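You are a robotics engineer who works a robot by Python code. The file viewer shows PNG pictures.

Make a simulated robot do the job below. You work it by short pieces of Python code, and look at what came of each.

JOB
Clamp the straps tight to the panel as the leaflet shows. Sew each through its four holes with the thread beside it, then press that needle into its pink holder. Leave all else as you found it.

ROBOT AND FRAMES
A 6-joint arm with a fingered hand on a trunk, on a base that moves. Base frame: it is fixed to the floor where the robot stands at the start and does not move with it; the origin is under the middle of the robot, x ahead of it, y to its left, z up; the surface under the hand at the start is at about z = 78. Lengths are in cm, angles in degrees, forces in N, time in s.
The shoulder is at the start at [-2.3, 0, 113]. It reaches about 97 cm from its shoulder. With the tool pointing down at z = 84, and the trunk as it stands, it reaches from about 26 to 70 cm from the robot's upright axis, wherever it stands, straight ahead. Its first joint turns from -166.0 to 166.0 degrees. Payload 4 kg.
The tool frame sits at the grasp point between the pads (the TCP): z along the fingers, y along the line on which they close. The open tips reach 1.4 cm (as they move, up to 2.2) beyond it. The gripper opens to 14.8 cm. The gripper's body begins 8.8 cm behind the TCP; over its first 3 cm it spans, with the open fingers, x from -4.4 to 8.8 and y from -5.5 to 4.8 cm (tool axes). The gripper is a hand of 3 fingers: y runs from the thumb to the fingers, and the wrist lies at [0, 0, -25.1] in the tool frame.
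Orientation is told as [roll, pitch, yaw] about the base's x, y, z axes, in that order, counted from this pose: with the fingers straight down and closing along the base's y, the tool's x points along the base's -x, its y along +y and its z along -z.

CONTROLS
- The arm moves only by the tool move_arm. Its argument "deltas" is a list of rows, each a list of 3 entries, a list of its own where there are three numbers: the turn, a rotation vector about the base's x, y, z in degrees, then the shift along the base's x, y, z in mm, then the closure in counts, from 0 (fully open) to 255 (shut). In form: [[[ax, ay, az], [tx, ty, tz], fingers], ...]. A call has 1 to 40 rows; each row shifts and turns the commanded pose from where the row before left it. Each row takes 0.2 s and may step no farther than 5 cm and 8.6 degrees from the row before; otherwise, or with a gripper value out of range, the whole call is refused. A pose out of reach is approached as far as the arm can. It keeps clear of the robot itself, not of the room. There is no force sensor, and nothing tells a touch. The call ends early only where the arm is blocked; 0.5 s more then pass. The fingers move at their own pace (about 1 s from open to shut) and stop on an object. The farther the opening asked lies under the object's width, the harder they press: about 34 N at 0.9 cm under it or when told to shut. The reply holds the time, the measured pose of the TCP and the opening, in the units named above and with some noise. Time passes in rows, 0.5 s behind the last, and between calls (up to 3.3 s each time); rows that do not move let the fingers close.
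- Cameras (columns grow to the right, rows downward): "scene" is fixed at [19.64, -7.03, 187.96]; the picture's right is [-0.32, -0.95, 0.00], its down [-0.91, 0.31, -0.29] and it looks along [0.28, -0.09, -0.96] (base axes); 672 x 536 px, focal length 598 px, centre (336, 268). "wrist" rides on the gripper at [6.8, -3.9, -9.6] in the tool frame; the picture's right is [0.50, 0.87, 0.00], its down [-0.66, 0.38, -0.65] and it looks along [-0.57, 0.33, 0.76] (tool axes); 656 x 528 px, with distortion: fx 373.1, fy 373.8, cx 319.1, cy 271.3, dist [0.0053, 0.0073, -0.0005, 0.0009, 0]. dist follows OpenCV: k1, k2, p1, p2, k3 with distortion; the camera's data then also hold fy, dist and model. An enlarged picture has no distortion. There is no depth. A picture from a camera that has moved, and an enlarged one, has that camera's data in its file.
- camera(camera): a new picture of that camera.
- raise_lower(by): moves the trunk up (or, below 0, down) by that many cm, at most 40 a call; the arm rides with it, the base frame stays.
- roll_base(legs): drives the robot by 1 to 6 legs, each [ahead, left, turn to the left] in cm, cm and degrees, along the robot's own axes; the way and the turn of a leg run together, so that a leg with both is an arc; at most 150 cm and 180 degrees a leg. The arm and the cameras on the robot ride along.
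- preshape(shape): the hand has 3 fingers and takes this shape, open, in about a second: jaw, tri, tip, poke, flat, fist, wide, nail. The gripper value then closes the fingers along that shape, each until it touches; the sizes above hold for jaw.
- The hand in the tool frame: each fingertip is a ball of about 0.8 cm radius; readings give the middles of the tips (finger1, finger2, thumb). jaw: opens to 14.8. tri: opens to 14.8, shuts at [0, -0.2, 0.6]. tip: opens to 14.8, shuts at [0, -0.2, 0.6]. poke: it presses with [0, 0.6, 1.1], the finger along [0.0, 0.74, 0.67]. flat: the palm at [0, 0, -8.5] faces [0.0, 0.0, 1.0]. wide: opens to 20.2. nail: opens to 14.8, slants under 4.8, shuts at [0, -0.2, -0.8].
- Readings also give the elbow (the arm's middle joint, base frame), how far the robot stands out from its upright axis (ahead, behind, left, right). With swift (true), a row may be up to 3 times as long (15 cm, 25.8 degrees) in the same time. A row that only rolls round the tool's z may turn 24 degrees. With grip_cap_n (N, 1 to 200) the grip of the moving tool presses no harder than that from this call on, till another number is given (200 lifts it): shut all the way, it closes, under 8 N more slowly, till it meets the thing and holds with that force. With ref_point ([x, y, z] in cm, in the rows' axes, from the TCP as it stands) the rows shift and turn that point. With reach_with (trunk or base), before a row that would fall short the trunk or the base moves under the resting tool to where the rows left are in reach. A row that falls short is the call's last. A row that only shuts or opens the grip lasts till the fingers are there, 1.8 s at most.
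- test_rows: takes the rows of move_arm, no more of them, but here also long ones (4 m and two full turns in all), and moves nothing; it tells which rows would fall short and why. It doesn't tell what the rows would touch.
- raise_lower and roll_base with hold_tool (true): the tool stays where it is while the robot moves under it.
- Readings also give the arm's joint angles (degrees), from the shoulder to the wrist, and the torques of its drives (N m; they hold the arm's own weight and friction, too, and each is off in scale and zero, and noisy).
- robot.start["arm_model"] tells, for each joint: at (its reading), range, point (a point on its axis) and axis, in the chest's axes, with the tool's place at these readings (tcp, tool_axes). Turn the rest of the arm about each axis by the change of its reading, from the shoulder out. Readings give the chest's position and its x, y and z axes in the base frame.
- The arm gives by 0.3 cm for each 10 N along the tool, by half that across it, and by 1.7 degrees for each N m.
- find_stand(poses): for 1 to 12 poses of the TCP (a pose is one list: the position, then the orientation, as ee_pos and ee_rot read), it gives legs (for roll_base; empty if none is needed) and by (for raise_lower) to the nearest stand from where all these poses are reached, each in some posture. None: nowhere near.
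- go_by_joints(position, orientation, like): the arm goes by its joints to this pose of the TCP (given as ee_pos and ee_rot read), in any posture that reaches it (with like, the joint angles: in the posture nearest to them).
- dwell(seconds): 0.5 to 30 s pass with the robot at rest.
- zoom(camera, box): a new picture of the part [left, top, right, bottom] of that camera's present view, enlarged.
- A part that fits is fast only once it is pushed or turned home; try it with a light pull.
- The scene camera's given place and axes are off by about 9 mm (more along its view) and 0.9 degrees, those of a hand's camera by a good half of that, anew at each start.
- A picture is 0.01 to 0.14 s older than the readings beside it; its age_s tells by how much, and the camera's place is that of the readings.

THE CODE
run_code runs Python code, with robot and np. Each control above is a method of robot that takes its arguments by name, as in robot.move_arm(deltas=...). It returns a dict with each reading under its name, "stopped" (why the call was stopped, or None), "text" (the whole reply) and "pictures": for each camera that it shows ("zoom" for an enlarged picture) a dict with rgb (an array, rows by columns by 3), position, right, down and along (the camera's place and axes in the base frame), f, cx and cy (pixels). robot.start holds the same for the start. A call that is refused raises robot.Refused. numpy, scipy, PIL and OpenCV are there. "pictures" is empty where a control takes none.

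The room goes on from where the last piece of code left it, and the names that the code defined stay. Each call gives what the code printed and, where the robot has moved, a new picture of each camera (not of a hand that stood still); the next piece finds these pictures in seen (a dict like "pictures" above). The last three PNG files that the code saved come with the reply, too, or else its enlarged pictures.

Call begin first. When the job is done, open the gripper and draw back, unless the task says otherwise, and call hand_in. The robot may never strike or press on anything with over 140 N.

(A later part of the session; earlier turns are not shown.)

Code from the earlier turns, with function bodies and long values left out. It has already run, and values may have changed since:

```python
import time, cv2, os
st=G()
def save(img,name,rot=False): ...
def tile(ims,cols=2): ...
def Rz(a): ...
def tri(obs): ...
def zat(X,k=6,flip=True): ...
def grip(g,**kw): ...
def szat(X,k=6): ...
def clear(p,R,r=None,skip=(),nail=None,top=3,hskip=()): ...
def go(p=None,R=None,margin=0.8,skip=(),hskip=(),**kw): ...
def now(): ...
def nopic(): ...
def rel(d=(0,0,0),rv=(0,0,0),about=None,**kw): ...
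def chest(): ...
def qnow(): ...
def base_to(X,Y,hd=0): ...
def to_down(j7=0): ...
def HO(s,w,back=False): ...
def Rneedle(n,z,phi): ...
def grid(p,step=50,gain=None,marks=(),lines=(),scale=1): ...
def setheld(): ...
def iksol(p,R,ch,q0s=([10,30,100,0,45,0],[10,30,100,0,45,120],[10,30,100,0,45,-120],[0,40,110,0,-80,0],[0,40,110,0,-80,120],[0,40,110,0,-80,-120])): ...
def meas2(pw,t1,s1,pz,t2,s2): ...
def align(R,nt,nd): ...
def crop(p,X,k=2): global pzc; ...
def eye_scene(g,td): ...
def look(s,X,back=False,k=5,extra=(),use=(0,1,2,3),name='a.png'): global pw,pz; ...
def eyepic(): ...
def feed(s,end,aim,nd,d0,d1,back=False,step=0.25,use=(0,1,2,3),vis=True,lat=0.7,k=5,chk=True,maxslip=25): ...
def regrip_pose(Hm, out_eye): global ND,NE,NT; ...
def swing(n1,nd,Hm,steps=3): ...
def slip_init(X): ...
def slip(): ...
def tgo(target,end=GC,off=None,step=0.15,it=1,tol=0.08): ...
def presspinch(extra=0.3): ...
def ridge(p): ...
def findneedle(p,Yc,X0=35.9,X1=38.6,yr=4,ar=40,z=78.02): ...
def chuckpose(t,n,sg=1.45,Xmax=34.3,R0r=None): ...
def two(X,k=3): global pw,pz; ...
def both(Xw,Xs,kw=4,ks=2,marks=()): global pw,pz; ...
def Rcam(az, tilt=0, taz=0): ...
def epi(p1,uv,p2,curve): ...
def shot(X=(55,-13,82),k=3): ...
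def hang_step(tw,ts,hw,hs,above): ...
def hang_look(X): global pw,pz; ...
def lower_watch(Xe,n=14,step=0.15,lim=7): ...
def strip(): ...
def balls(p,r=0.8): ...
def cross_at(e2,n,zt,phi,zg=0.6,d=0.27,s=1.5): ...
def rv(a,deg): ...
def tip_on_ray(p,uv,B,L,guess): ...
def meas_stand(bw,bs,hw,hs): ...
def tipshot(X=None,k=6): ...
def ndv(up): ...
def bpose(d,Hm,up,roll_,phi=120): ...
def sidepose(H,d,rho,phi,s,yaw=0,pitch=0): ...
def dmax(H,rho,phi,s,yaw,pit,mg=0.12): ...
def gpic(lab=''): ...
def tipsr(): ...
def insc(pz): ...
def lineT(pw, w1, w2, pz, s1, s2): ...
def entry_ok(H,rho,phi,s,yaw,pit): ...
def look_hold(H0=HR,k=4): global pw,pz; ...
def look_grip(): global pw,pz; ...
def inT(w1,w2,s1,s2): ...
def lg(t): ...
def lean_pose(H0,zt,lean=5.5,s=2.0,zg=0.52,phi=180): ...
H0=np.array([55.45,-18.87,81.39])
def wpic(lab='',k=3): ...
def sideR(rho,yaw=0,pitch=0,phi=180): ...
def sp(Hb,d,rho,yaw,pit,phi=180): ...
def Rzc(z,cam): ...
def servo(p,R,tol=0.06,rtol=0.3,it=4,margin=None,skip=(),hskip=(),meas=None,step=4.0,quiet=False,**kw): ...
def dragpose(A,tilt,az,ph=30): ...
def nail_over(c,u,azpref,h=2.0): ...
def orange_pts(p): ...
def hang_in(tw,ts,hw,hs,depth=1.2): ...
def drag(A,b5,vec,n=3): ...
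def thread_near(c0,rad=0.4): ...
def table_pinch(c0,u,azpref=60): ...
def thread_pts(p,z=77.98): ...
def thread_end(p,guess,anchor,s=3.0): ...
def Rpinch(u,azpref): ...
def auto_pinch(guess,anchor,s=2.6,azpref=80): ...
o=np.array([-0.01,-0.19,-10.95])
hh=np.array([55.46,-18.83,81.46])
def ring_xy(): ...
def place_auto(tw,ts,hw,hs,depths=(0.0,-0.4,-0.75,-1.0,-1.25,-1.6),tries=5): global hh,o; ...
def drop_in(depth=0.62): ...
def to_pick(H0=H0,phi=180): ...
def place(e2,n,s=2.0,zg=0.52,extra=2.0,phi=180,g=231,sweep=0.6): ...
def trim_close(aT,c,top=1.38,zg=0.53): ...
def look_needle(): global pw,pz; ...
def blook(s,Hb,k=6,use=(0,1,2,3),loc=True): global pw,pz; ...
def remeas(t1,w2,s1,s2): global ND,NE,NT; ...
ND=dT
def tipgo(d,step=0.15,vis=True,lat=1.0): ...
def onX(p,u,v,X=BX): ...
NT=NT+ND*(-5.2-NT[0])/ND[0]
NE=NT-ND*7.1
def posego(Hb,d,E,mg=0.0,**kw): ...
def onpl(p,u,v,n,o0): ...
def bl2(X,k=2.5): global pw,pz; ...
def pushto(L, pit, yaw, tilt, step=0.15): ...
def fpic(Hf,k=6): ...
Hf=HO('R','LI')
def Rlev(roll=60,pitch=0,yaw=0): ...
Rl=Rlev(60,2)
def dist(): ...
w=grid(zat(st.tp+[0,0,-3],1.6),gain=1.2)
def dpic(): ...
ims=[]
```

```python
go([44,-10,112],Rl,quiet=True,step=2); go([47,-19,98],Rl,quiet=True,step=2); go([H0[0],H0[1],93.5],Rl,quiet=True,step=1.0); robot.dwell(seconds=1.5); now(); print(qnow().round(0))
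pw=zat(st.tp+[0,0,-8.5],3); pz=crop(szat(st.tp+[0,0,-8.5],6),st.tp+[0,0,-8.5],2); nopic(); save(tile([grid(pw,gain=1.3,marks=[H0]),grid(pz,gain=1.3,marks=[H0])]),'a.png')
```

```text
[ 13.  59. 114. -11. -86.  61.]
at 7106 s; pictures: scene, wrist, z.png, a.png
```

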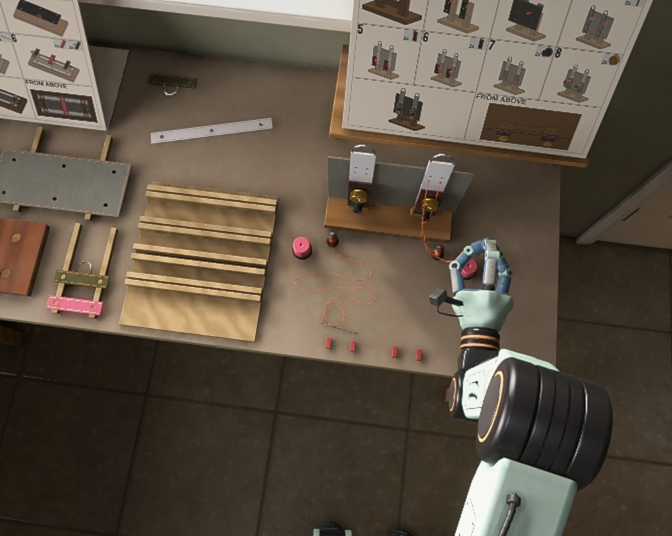

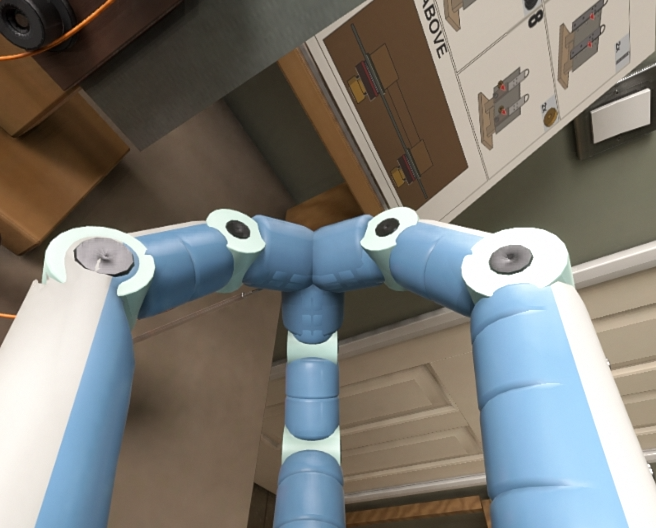

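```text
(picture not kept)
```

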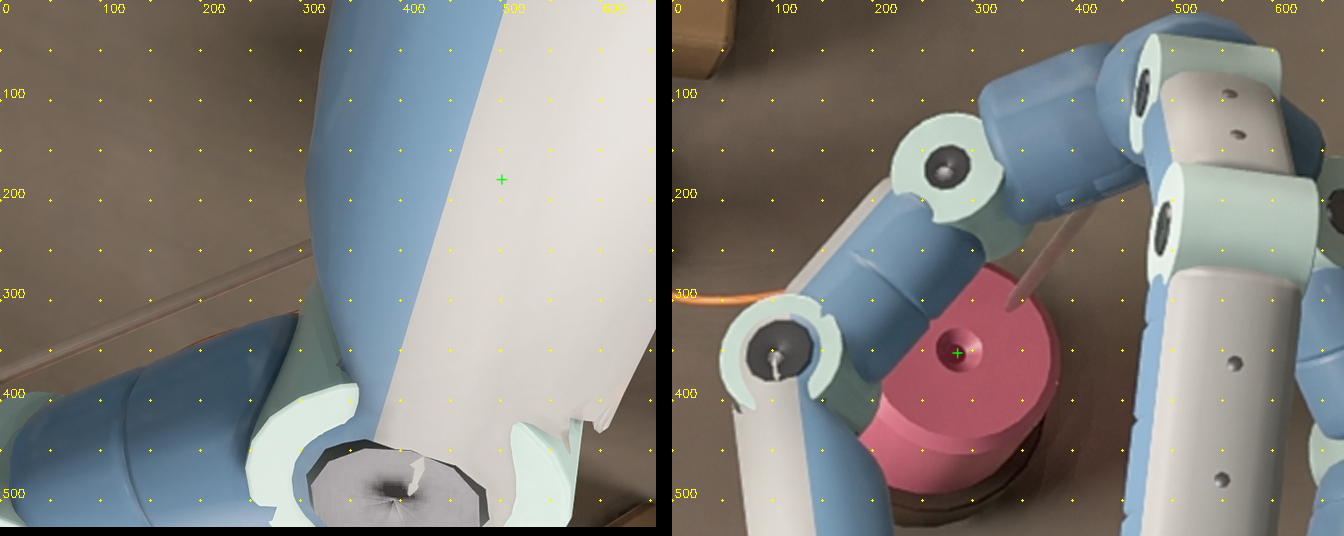

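```python
Rl2=Rlev(85,4); go([H0[0],H0[1],92.3],Rl2,quiet=True,step=0.4,astep=3); robot.dwell(seconds=2); now()
hang_look(H0+[0,0,0.7])
```

```text
at 7115 s; pictures: scene, wrist, z.png, a.png
```

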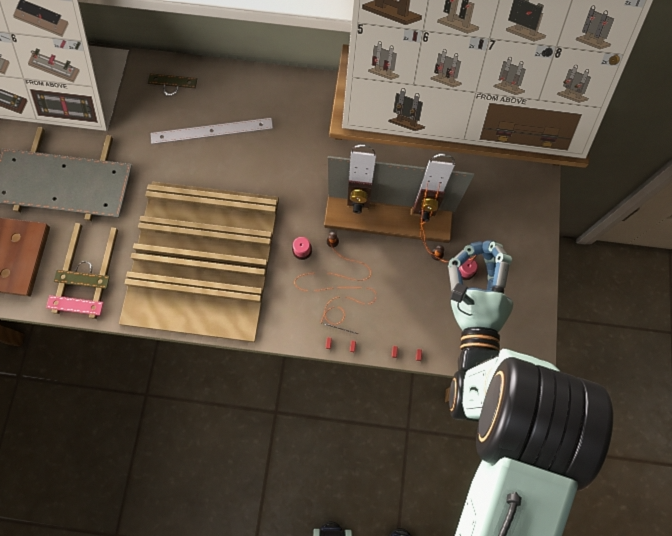

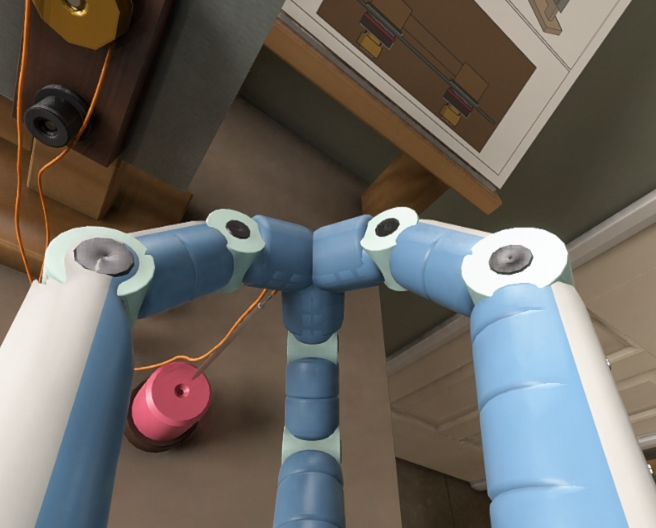

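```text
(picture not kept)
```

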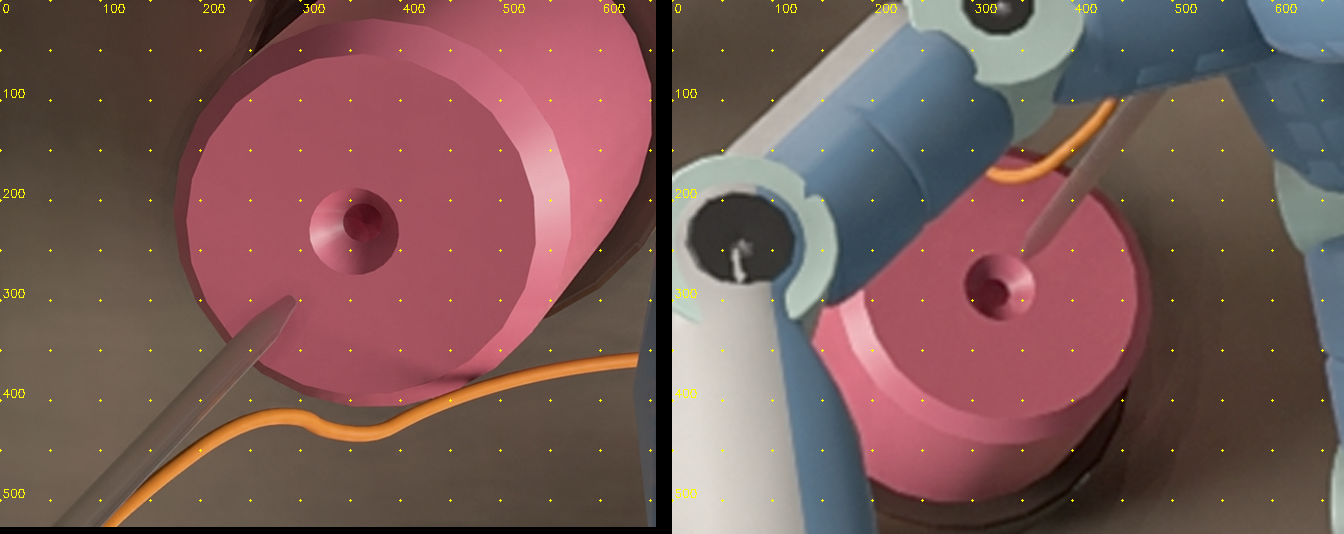

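```python
h=hang_step((293,298),(355,255),(354,231),(328,286),0.45); hang_look(H0+[0,0,0.3])
```

```text
tip [ 55.31 -18.81  83.08] [0.004, 0.004] hole [ 55.54 -18.92  81.27] [0.001, 0.001] d [ 0.23 -0.11 -1.81] tip-TCP [-0.28  0.23 -9.23]
at 7122 s; pictures: scene, wrist, z.png, a.png
```

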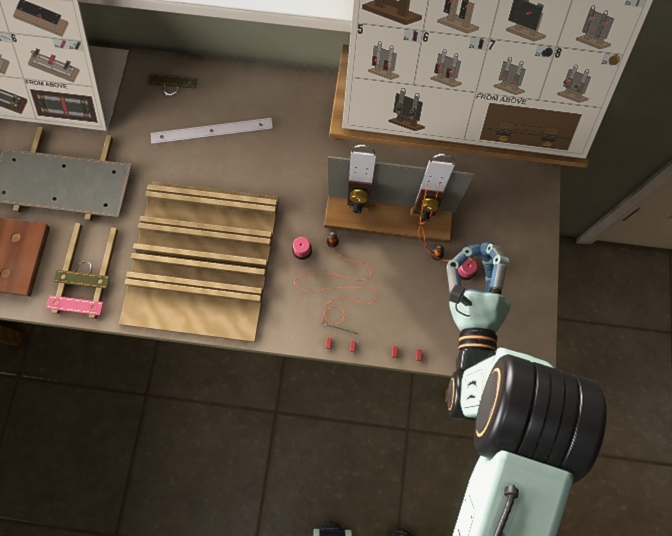

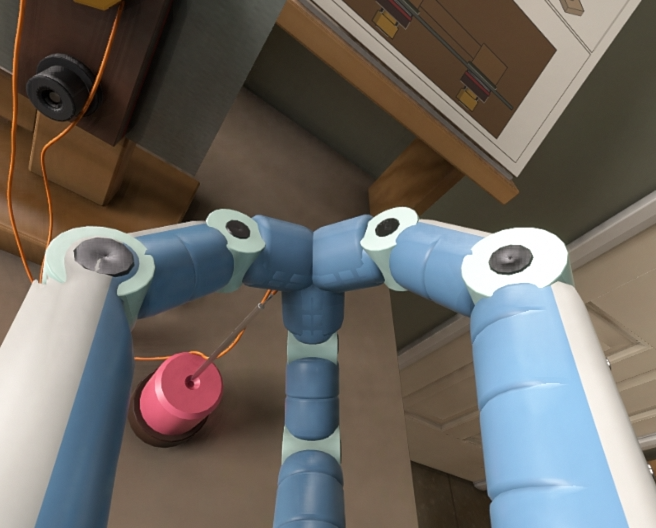

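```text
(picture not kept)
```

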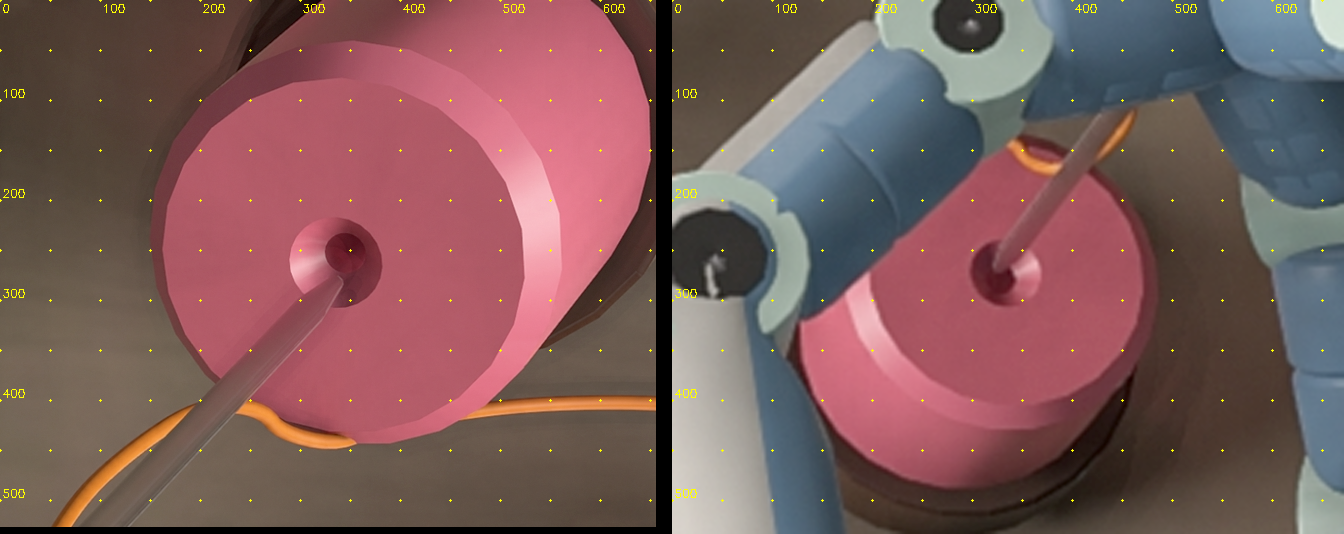

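```python
def set_oh(tw,ts,hw,hs):
    global o,hh
    t,er=tri([(pw,*tw),(pz,*ts)]); hh,er2=tri([(pw,*hw),(pz,*hs)]); o=t-st.tp; print('tip-hole',(t-hh).round(2),'o',o.round(2),er,er2); eyepic.X=st.tR.T@(o+[0,0,6.3])
set_oh((338,279),(329,265),(335,262),(334,272)); print(drop_in())
```

```text
tip-hole [-0.02  0.11  0.26] o [-0.5   0.31 -8.79] [0.025, 0.025] [0.018, 0.018]
(11, 3, 70.5)
[-0.01  0.05 -0.18] (11, 3, 73.1)
[-0.08  0.16 -0.25] (11, 3, 72.6)
[ 0.1   0.04 -0.64] (2, 0, 74.2)
True
at 7141 s; pictures: scene, wrist, z.png, a.png
```

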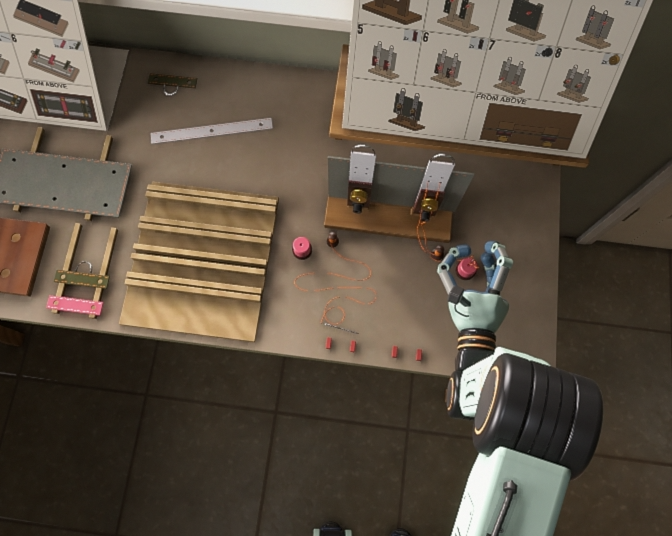

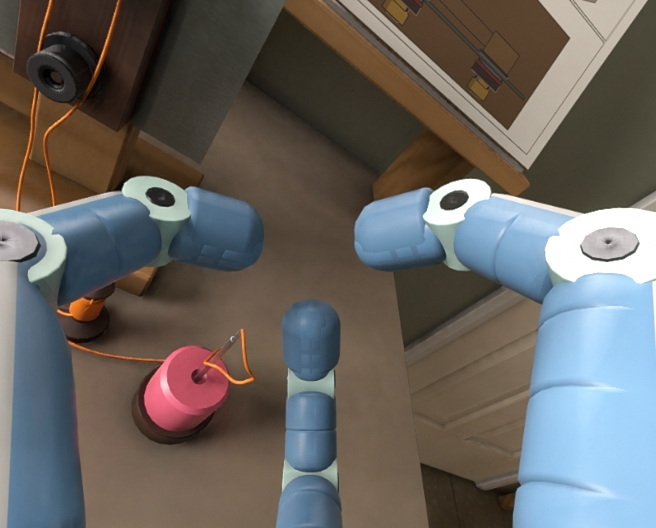

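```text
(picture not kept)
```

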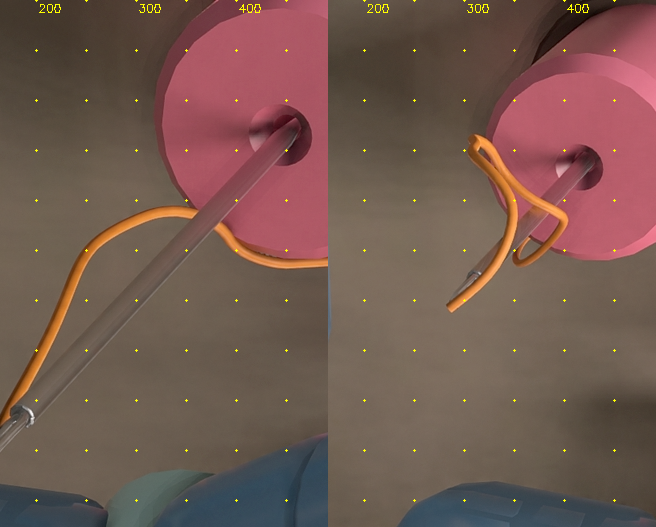

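```python
rel([-1,0,4],step=1.5); go([50,-19,102],Rlev(60,0),quiet=True); to_down(0); base_to(14.5,-10.7); now(); print(st.tp.round(1),qnow().round(0))
go([52,-22,103],Rcam(65),quiet=True); now(); to_pick(); print(qnow().round(0))
```

```text
t 7149.2 W [ 50.3  -8.7 109. ] [ 87.2  60.9 -90.5] w 3.18 J [0, 31, 134, 1, -80, 61]
t 7152.2 W [ 39.2   -9.41 109.21] [  17.5   10.5 -117.4] w 3.18 J [0, 5, 119, 1, 30, 30]
t 7154.0 W [ 32.44  -9.58 105.38] [  2.4   0.  -87.6] w 3.18 J [0, 8, 119, 0, 45, 0]
base [ 13.92 -11.06   0.  ] 2.1799999999999997 None
[ 54.9  -9.6 105.6] [  0.   8. 119.   0.  45.  -0.]
t 7172.4 W [ 51.97 -23.88 100.99] [ -0.4   0.1 -90.6] w 2.17 J [21, 14, 121, 3, 41, -21]
t 7177.4 W [ 54.21 -23.28  92.53] [ 19.1  88.  -99.5] w 2.17 J [50, 63, 104, 71, 95, -84]
[ 49.  74.  97.  72.  93. -86.]
at 7180 s; pictures: scene, wrist, z.png, a.png
```

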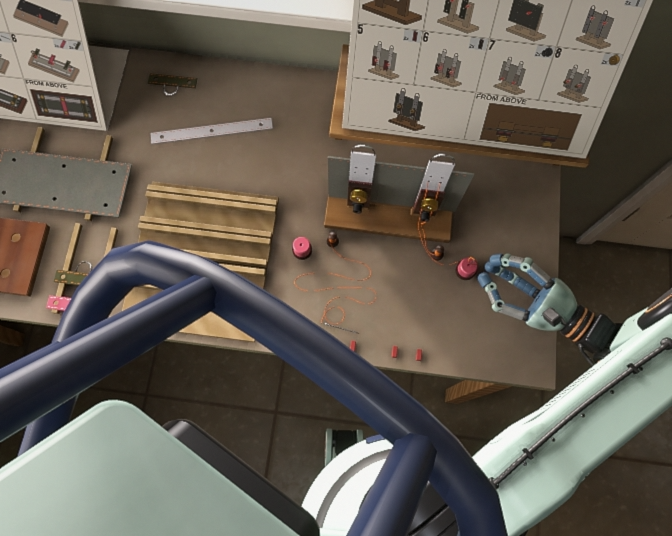

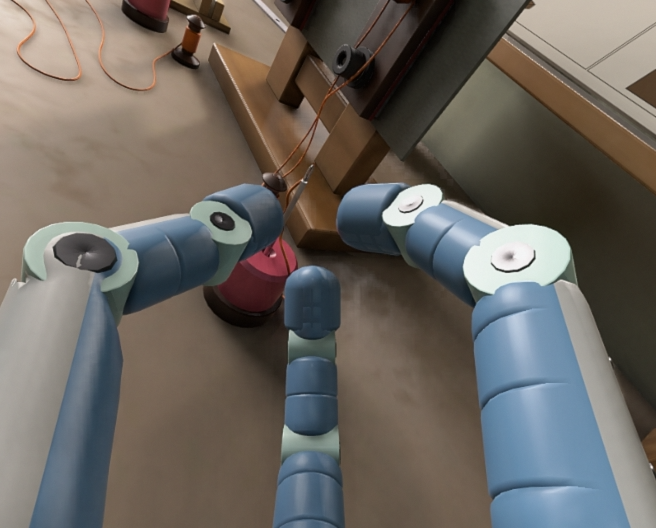

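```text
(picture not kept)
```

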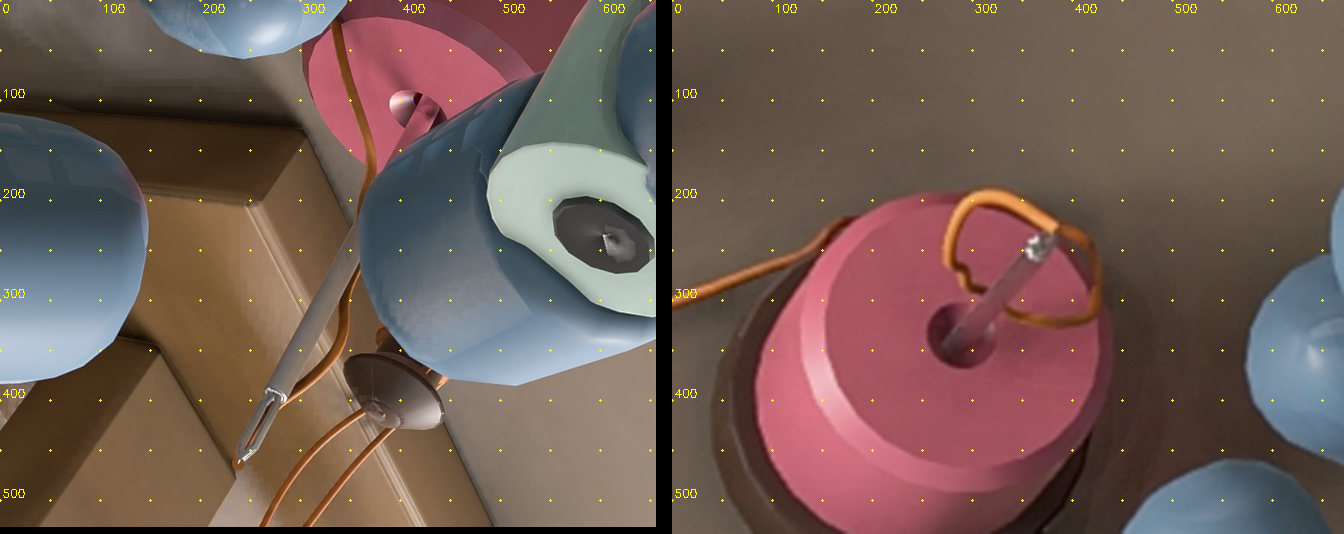

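```python
e2,m=meas2(pw,(275,396),(427,103),pz,(365,245),(278,345)); n=-m
p_,R_=place(e2,n); look_grip()
```

```text
end [ 55.202 -18.765  85.419] [0.005, 0.005] dir [-0.069  0.022  0.997] | tool [ 0.47 -0.6   3.87] [ 0.996 -0.069 -0.05 ]
servo 2 at [ 54.2  -21.16  84.82] err [ 0.04 -0.15 -0.07] [-0.07 -0.16 -0.13] w 2.17
servo 1 at [ 55.3  -19.38  84.68] err [-0.02 -0.    0.03] [-0.04 -0.11 -0.21] w 1.37
[ 0.1  -0.1   0.03] ([1.55, 1.47, 1.52], [0.61, 0.66, 0.59])
[ 0.1  -0.1   0.03] ([1.55, 1.47, 1.52], [0.61, 0.66, 0.59])
[ 0.1  -0.1   0.03] ([1.55, 1.47, 1.52], [0.61, 0.66, 0.59])
([1.55, 1.47, 1.52], [0.61, 0.66, 0.59])
at 7198 s; pictures: scene, wrist, z.png, a.png
```

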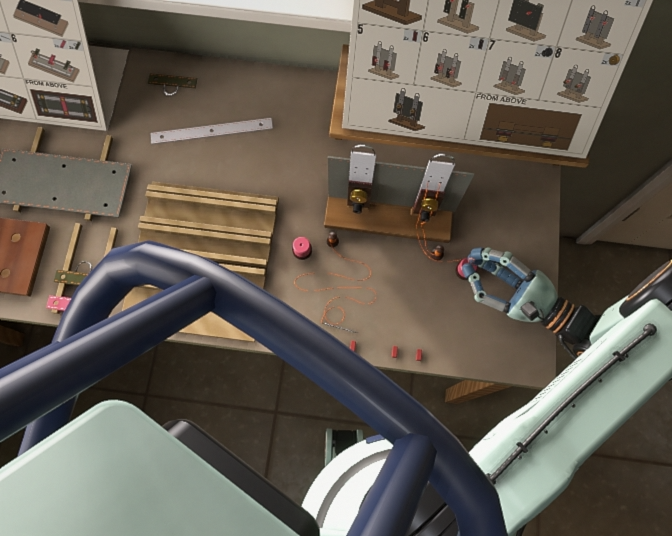

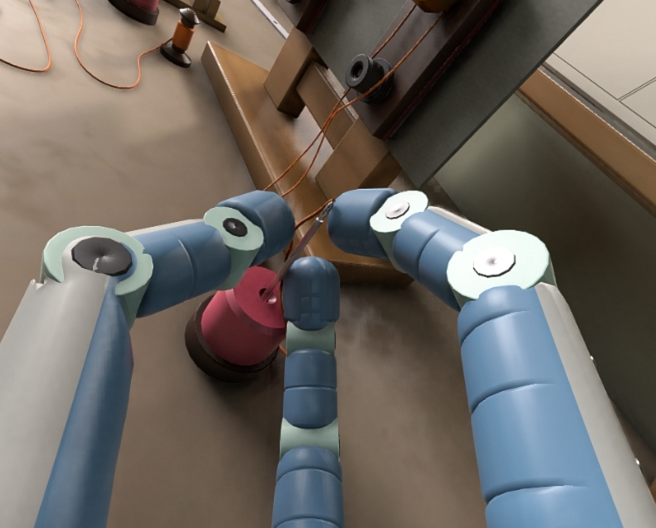

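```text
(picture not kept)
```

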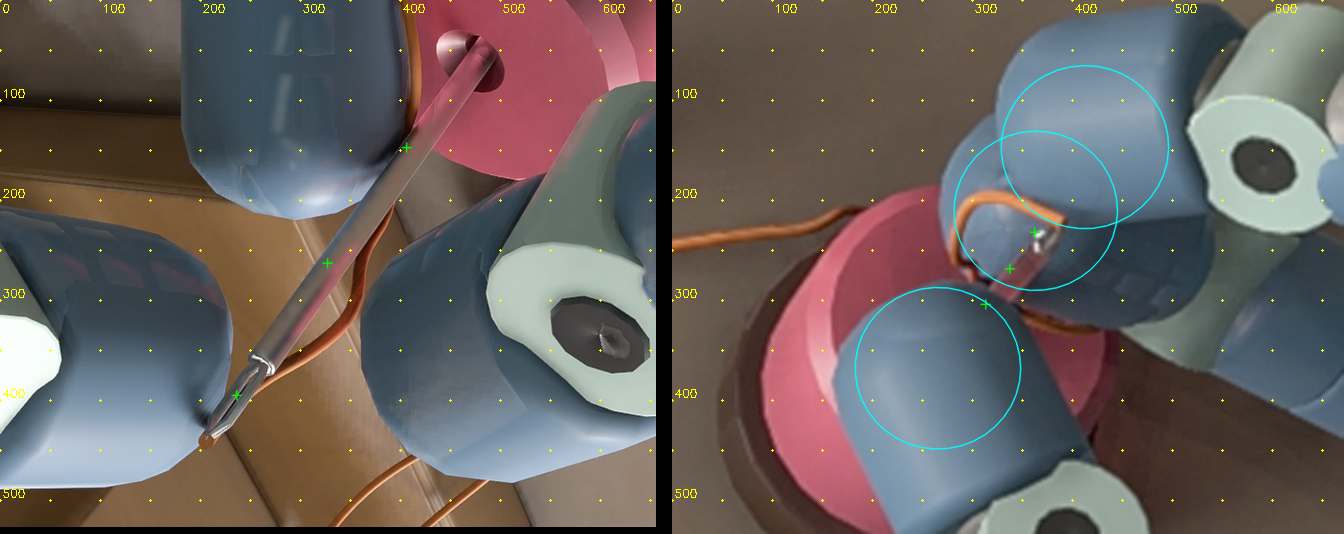

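```python
aT,uT,c=inT((262,364),(487,50),(373,240),(325,293)); trim_close(aT,c)
```

```text
pt [ 1.2  -0.27  0.43] [0.068, 0.068] dir [-0.999 -0.007  0.042] at x=0 [ 0.   -0.28  0.48]
shift [-0.18  0.03 -0.05]
left [-0.01 -0.05 -0.08]
[-0.01  0.01  0.  ] ([1.03, 1.14, 1.0], [0.64, 0.67, 0.59])
[-0.01  0.01  0.01] ([1.03, 0.97, 1.18], [0.64, 0.63, 0.48])
[-0.01  0.01  0.01] ([1.03, 0.97, 1.06], [0.64, 0.63, 0.64])
([1.03, 0.97, 1.06], [0.64, 0.63, 0.64])
at 7210 s; pictures: scene, wrist, z.png, a.png
```

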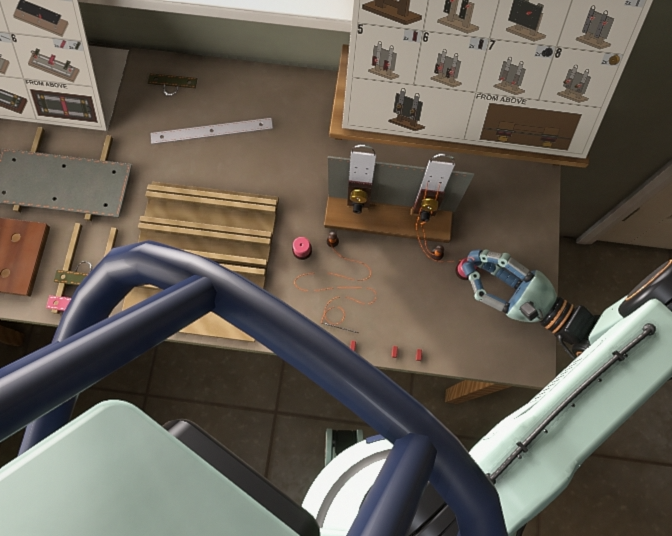

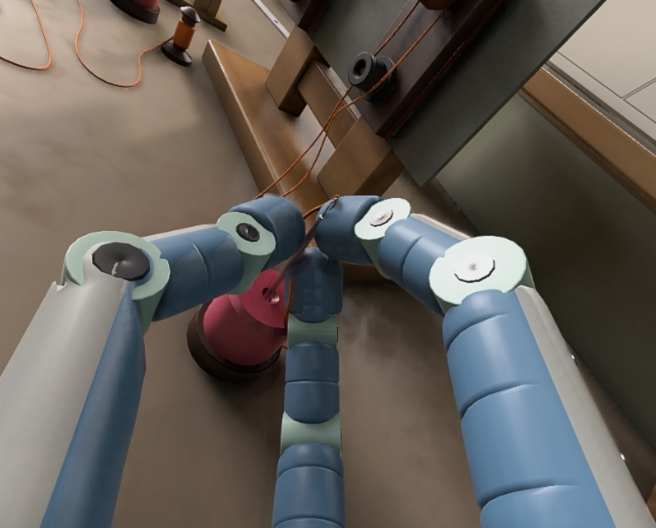

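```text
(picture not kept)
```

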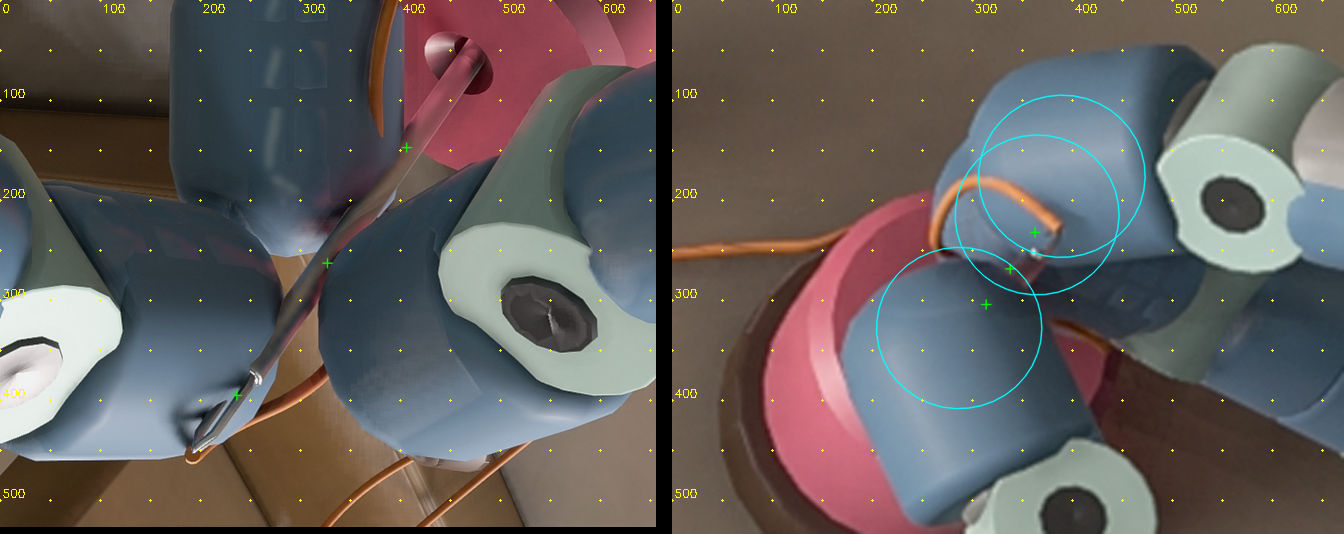

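```python
def lift_out():
    global NT,ND,NE
    u=st.tR[:,0]; rel(u*0.5,step=0.1); grip(246,grip_cap_n=2.5); rel(u*2.0,step=0.2); now(); print(tipsr()); rel([0,0,3],step=0.5); now(); print(tipsr())
    ND=np.array([-1,0,0.]); NT=np.array([-5.0,-0.3,0.55]); NE=NT-ND*7.1; setheld()
lift_out()
def sideF(rho,yaw=0,pitch=0,phi=180):
    n=Rz(yaw)@np.array([np.cos(np.radians(pitch)),0,np.sin(np.radians(pitch))]); z=Rz(yaw)@np.array([0,np.sin(np.radians(rho)),-np.cos(np.radians(rho))]); z=z-n*(z@n)
    return align(Rneedle(n,z,phi),ND,n),n
def spF(Hf,d,rho,yaw,pit,phi=180):
    R_,n_=sideF(rho,yaw,pit,phi); return Hf+np.array([0.3,0,0])+n_*(d-0.3)-R_@NT,R_
Hf=HO('R','UI')
for rho in (0,25,45,65,85):
    for pit in (0,10):
        p_,R_=spF(Hf,1.75,rho,0,pit); s_=[s[0].round(0) for s in iksol(p_,R_,chest()) if s[0][4]>0]; print(rho,pit,clear(p_,R_,r=0.95,top=1,hskip=('held',)),s_[:1])
look_needle()
```

```text
([0.83, 0.97, 0.97], [0.59, 0.56, 0.63])
([0.83, 0.79, 0.97], [0.59, 0.62, 0.63])
Traceback (most recent call last):
  File "code561", line 14, in <module>
    p_,R_=spF(Hf,1.75,rho,0,pit); s_=[s[0].round(0) for s in iksol(p_,R_,chest()) if s[0][4]>0]; print(rho,pit,clear(p_,R_,r=0.95,top=1,hskip=('held',)),s_[:1])
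                                      ^^^^^^^^^^
AttributeError: 'list' object has no attribute 'round'. Did you mean: 'count'?
at 7221 s; pictures: scene, wrist
```

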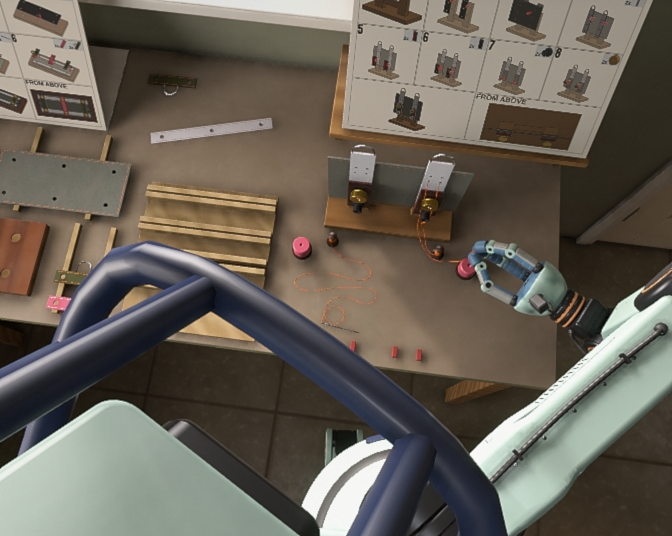

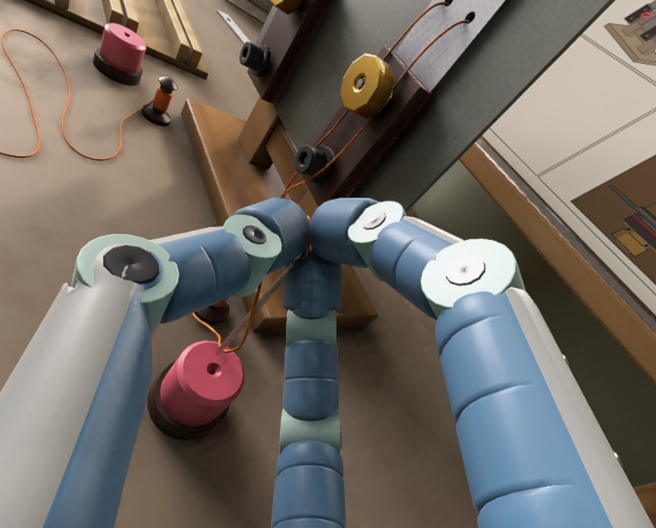

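```python
now(); print(tipsr(),st.tp.round(2)); X=st.tp+[0,0,-3]; pw=zat(X,3); pz=crop(szat(X,6),X,3); nopic(); save(tile([grid(pw,gain=1.5),grid(pz,gain=1.3)]),'a.png')
```

```text
([0.83, 0.79, 0.97], [0.59, 0.62, 0.63]) [ 55.14 -19.05  89.68]
at 7226 s; pictures: scene, wrist, z.png, a.png
```

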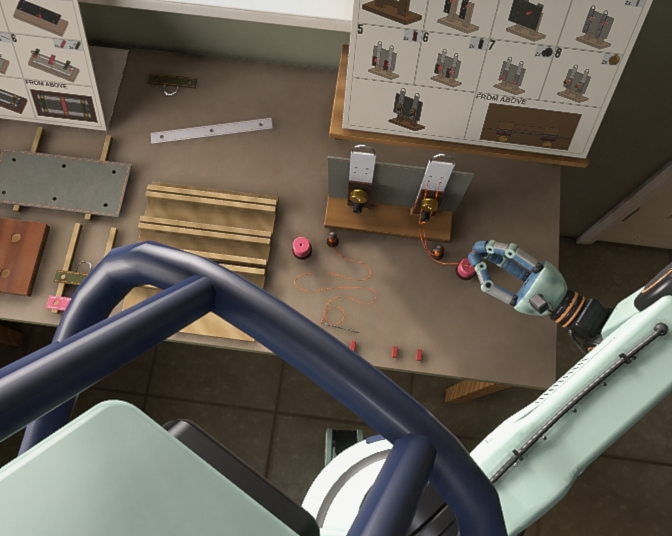

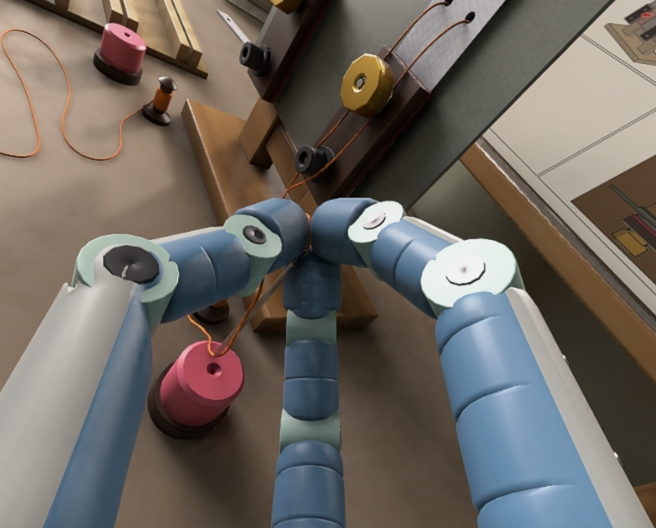

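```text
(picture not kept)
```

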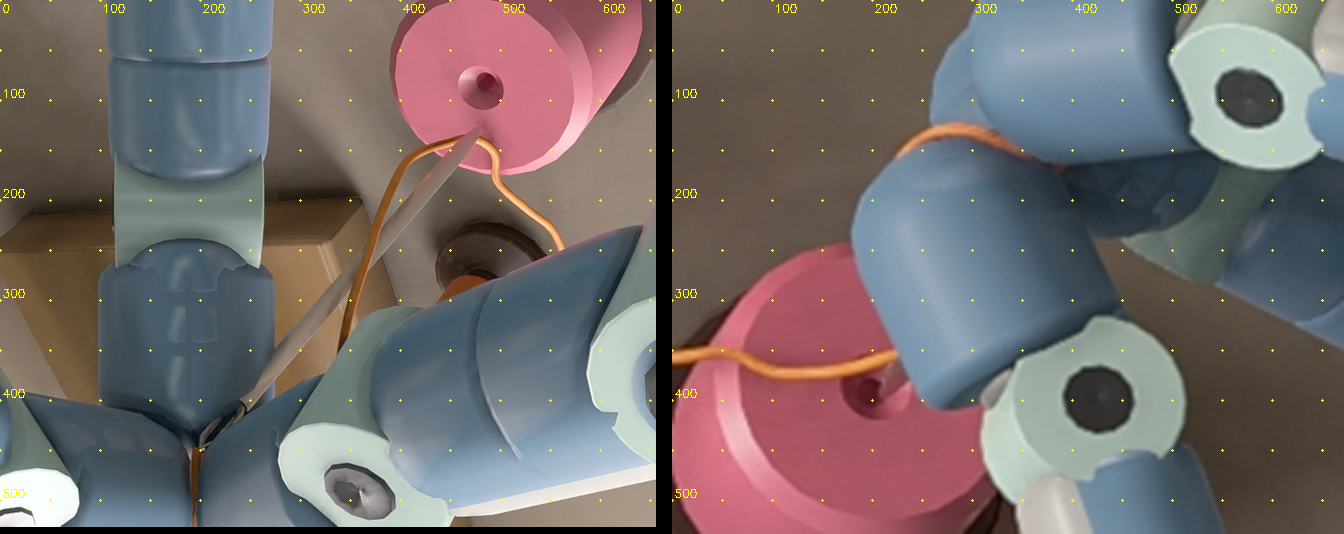

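```python
st.held=None
h=hang_step((475,130),(207,402),(481,87),(208,394),0.3); hang_look(H0+[0,0,0.3])
```

```text
tip [ 54.95 -18.69  82.75] [0.054, 0.054] hole [ 55.31 -18.88  81.72] [0.001, 0.001] d [ 0.36 -0.19 -1.03] tip-TCP [-0.19  0.36 -6.93]
at 7233 s; pictures: scene, wrist, z.png, a.png
```

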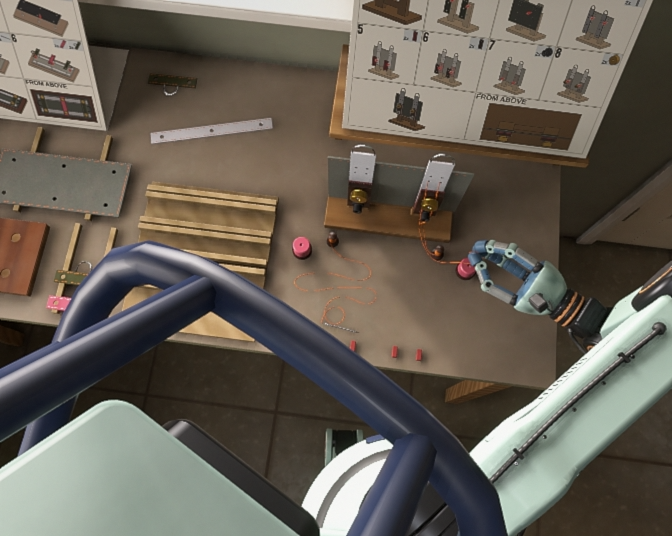

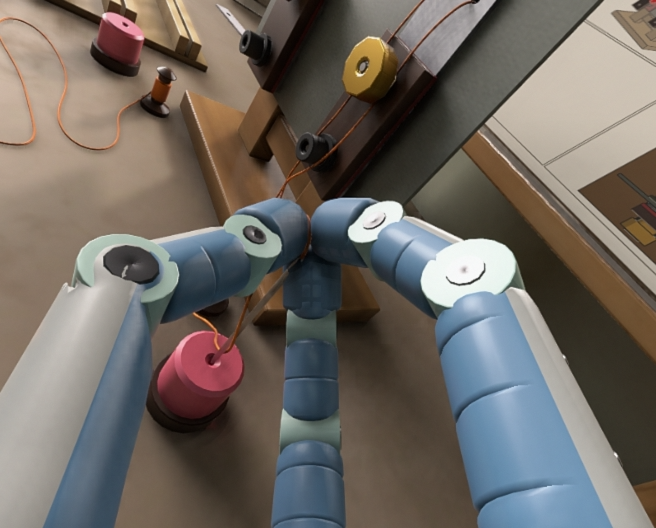

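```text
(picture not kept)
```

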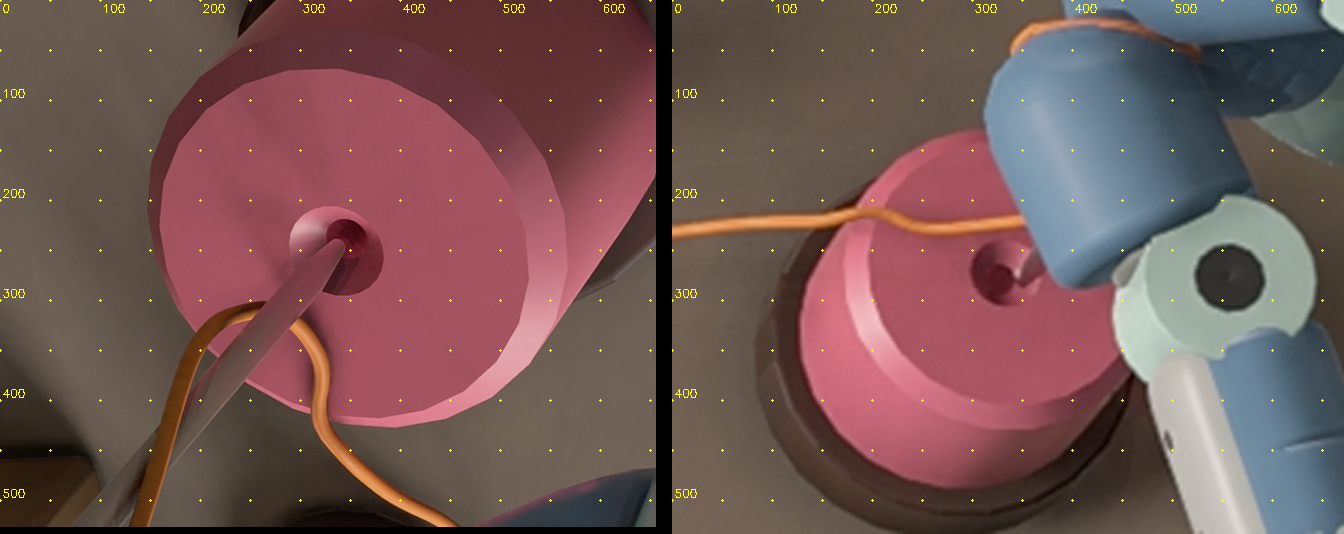

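```python
set_oh((340,240),(347,281),(336,251),(334,271)); d=hh-(st.tp+o)
rel([d[0]*0.7,d[1]*0.7,0],step=0.08); rel([0,0,d[2]-0.55],step=0.1); now(); a0=grid(zat(H0+[0,0,3],3),gain=1.5)
grip(218,grip_cap_n=30); robot.dwell(seconds=1); now(); X=H0+[0,0,3.5]; pw=zat(X,3); pz=crop(szat(X,6),X,3); nopic(); save(tile([a0,grid(pw,gain=1.5),grid(pz,gain=1.3)],2),'a.png')
```

```text
tip-hole [-0.11 -0.12  0.09] o [-0.14  0.26 -7.36] [0.003, 0.003] [0.011, 0.011]
at 7242 s; pictures: scene, wrist, z.png, a.png
```

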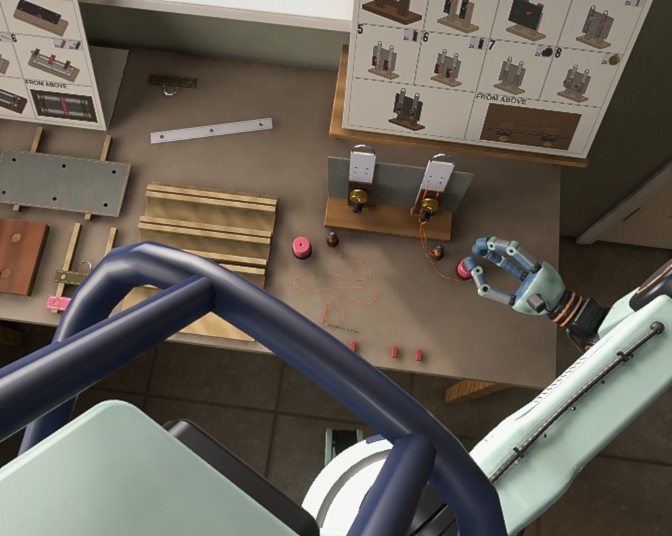

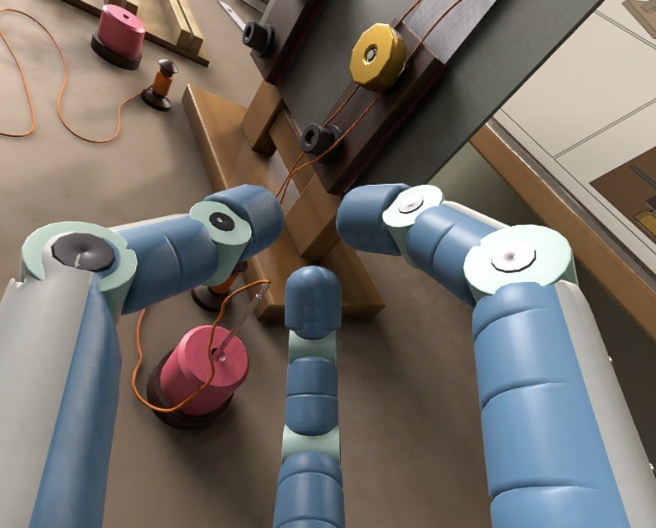

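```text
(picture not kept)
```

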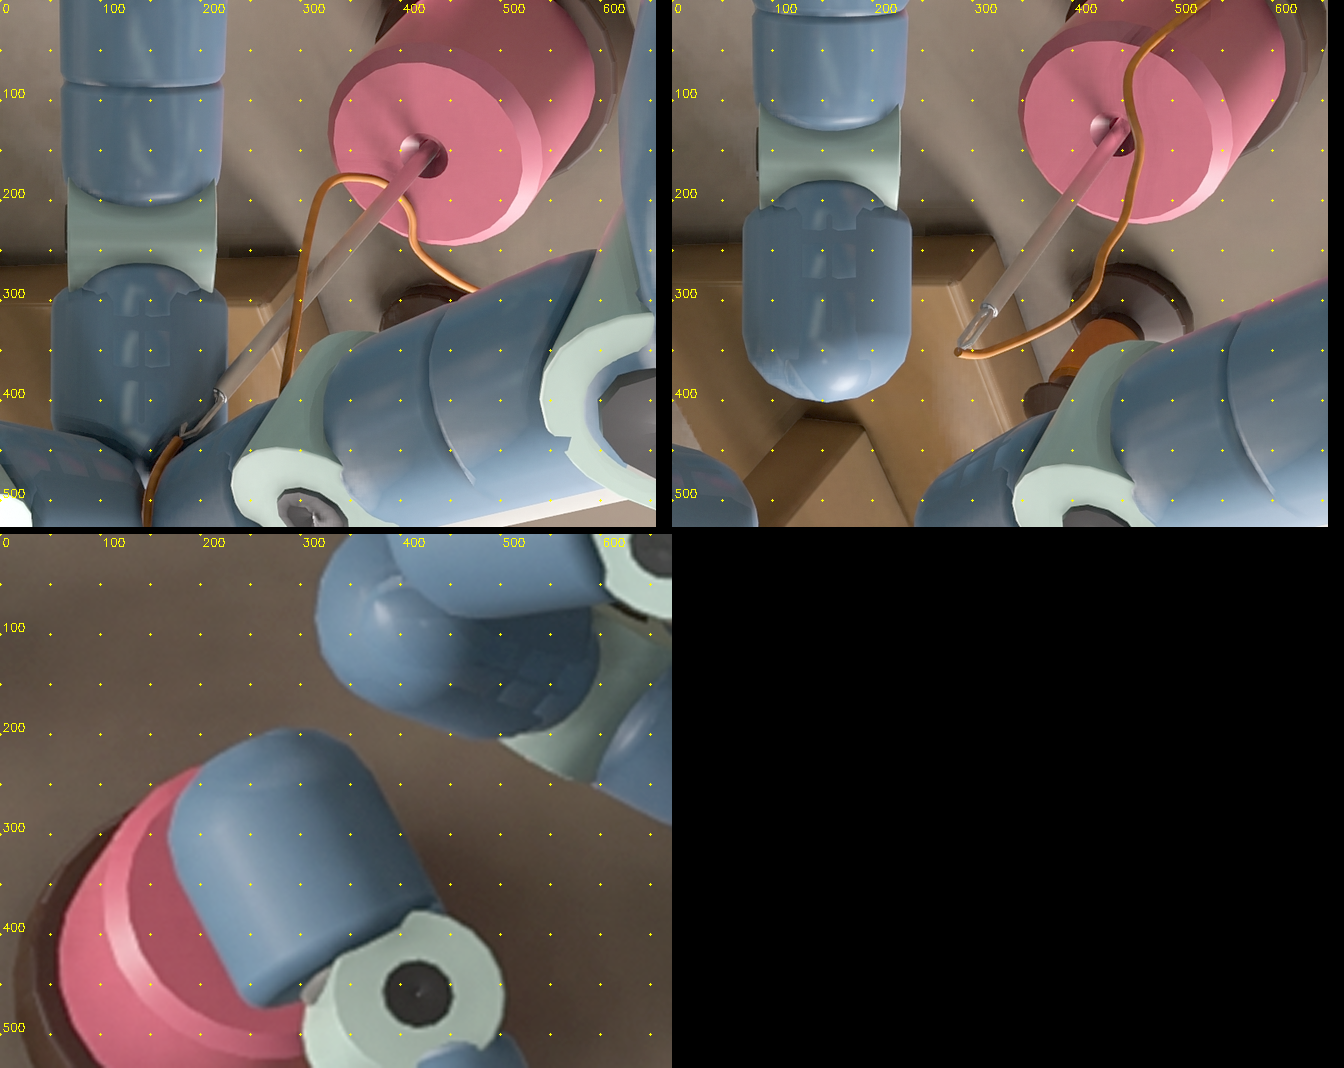

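```python
def pre_pick(H0=H0,zt=zt):
    p_,R_=lean_pose(H0,zt,2,phi=180); tgt=p_-zt*3.4+[0,0,1.0]; go([tgt[0],tgt[1],st.tp[2]],R_,step=1,quiet=True,margin=0.3); go(tgt,R_,step=1,quiet=True,margin=0.3); now(); look_hold(H0)
grip(218,grip_cap_n=5); pre_pick()
```

```text
at 7250 s; pictures: scene, wrist, z.png, a.png
```

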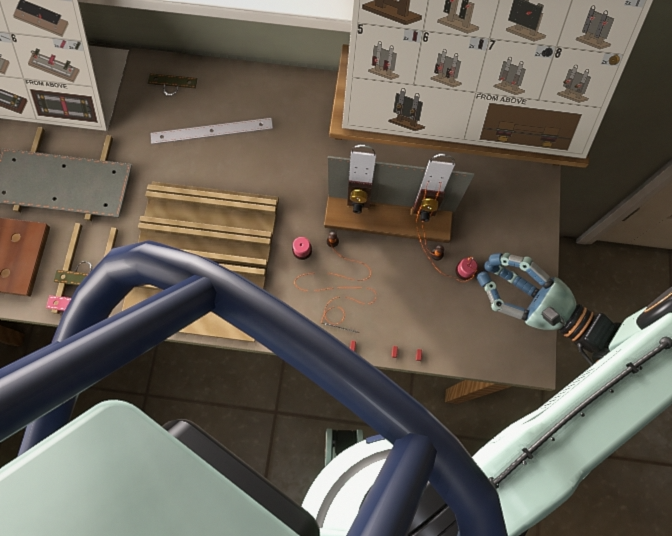

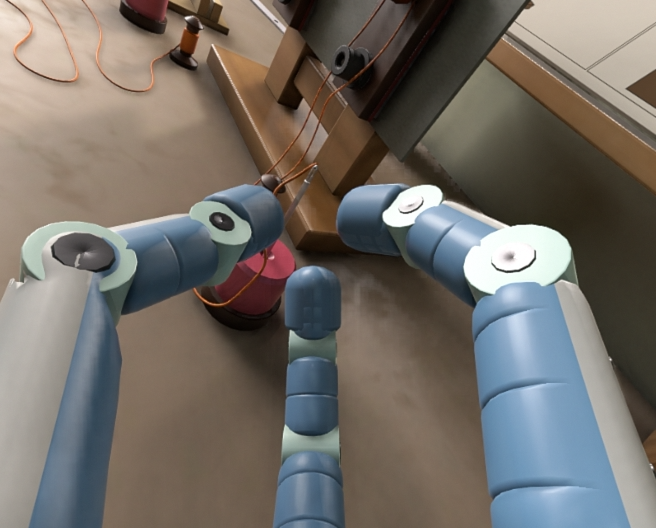

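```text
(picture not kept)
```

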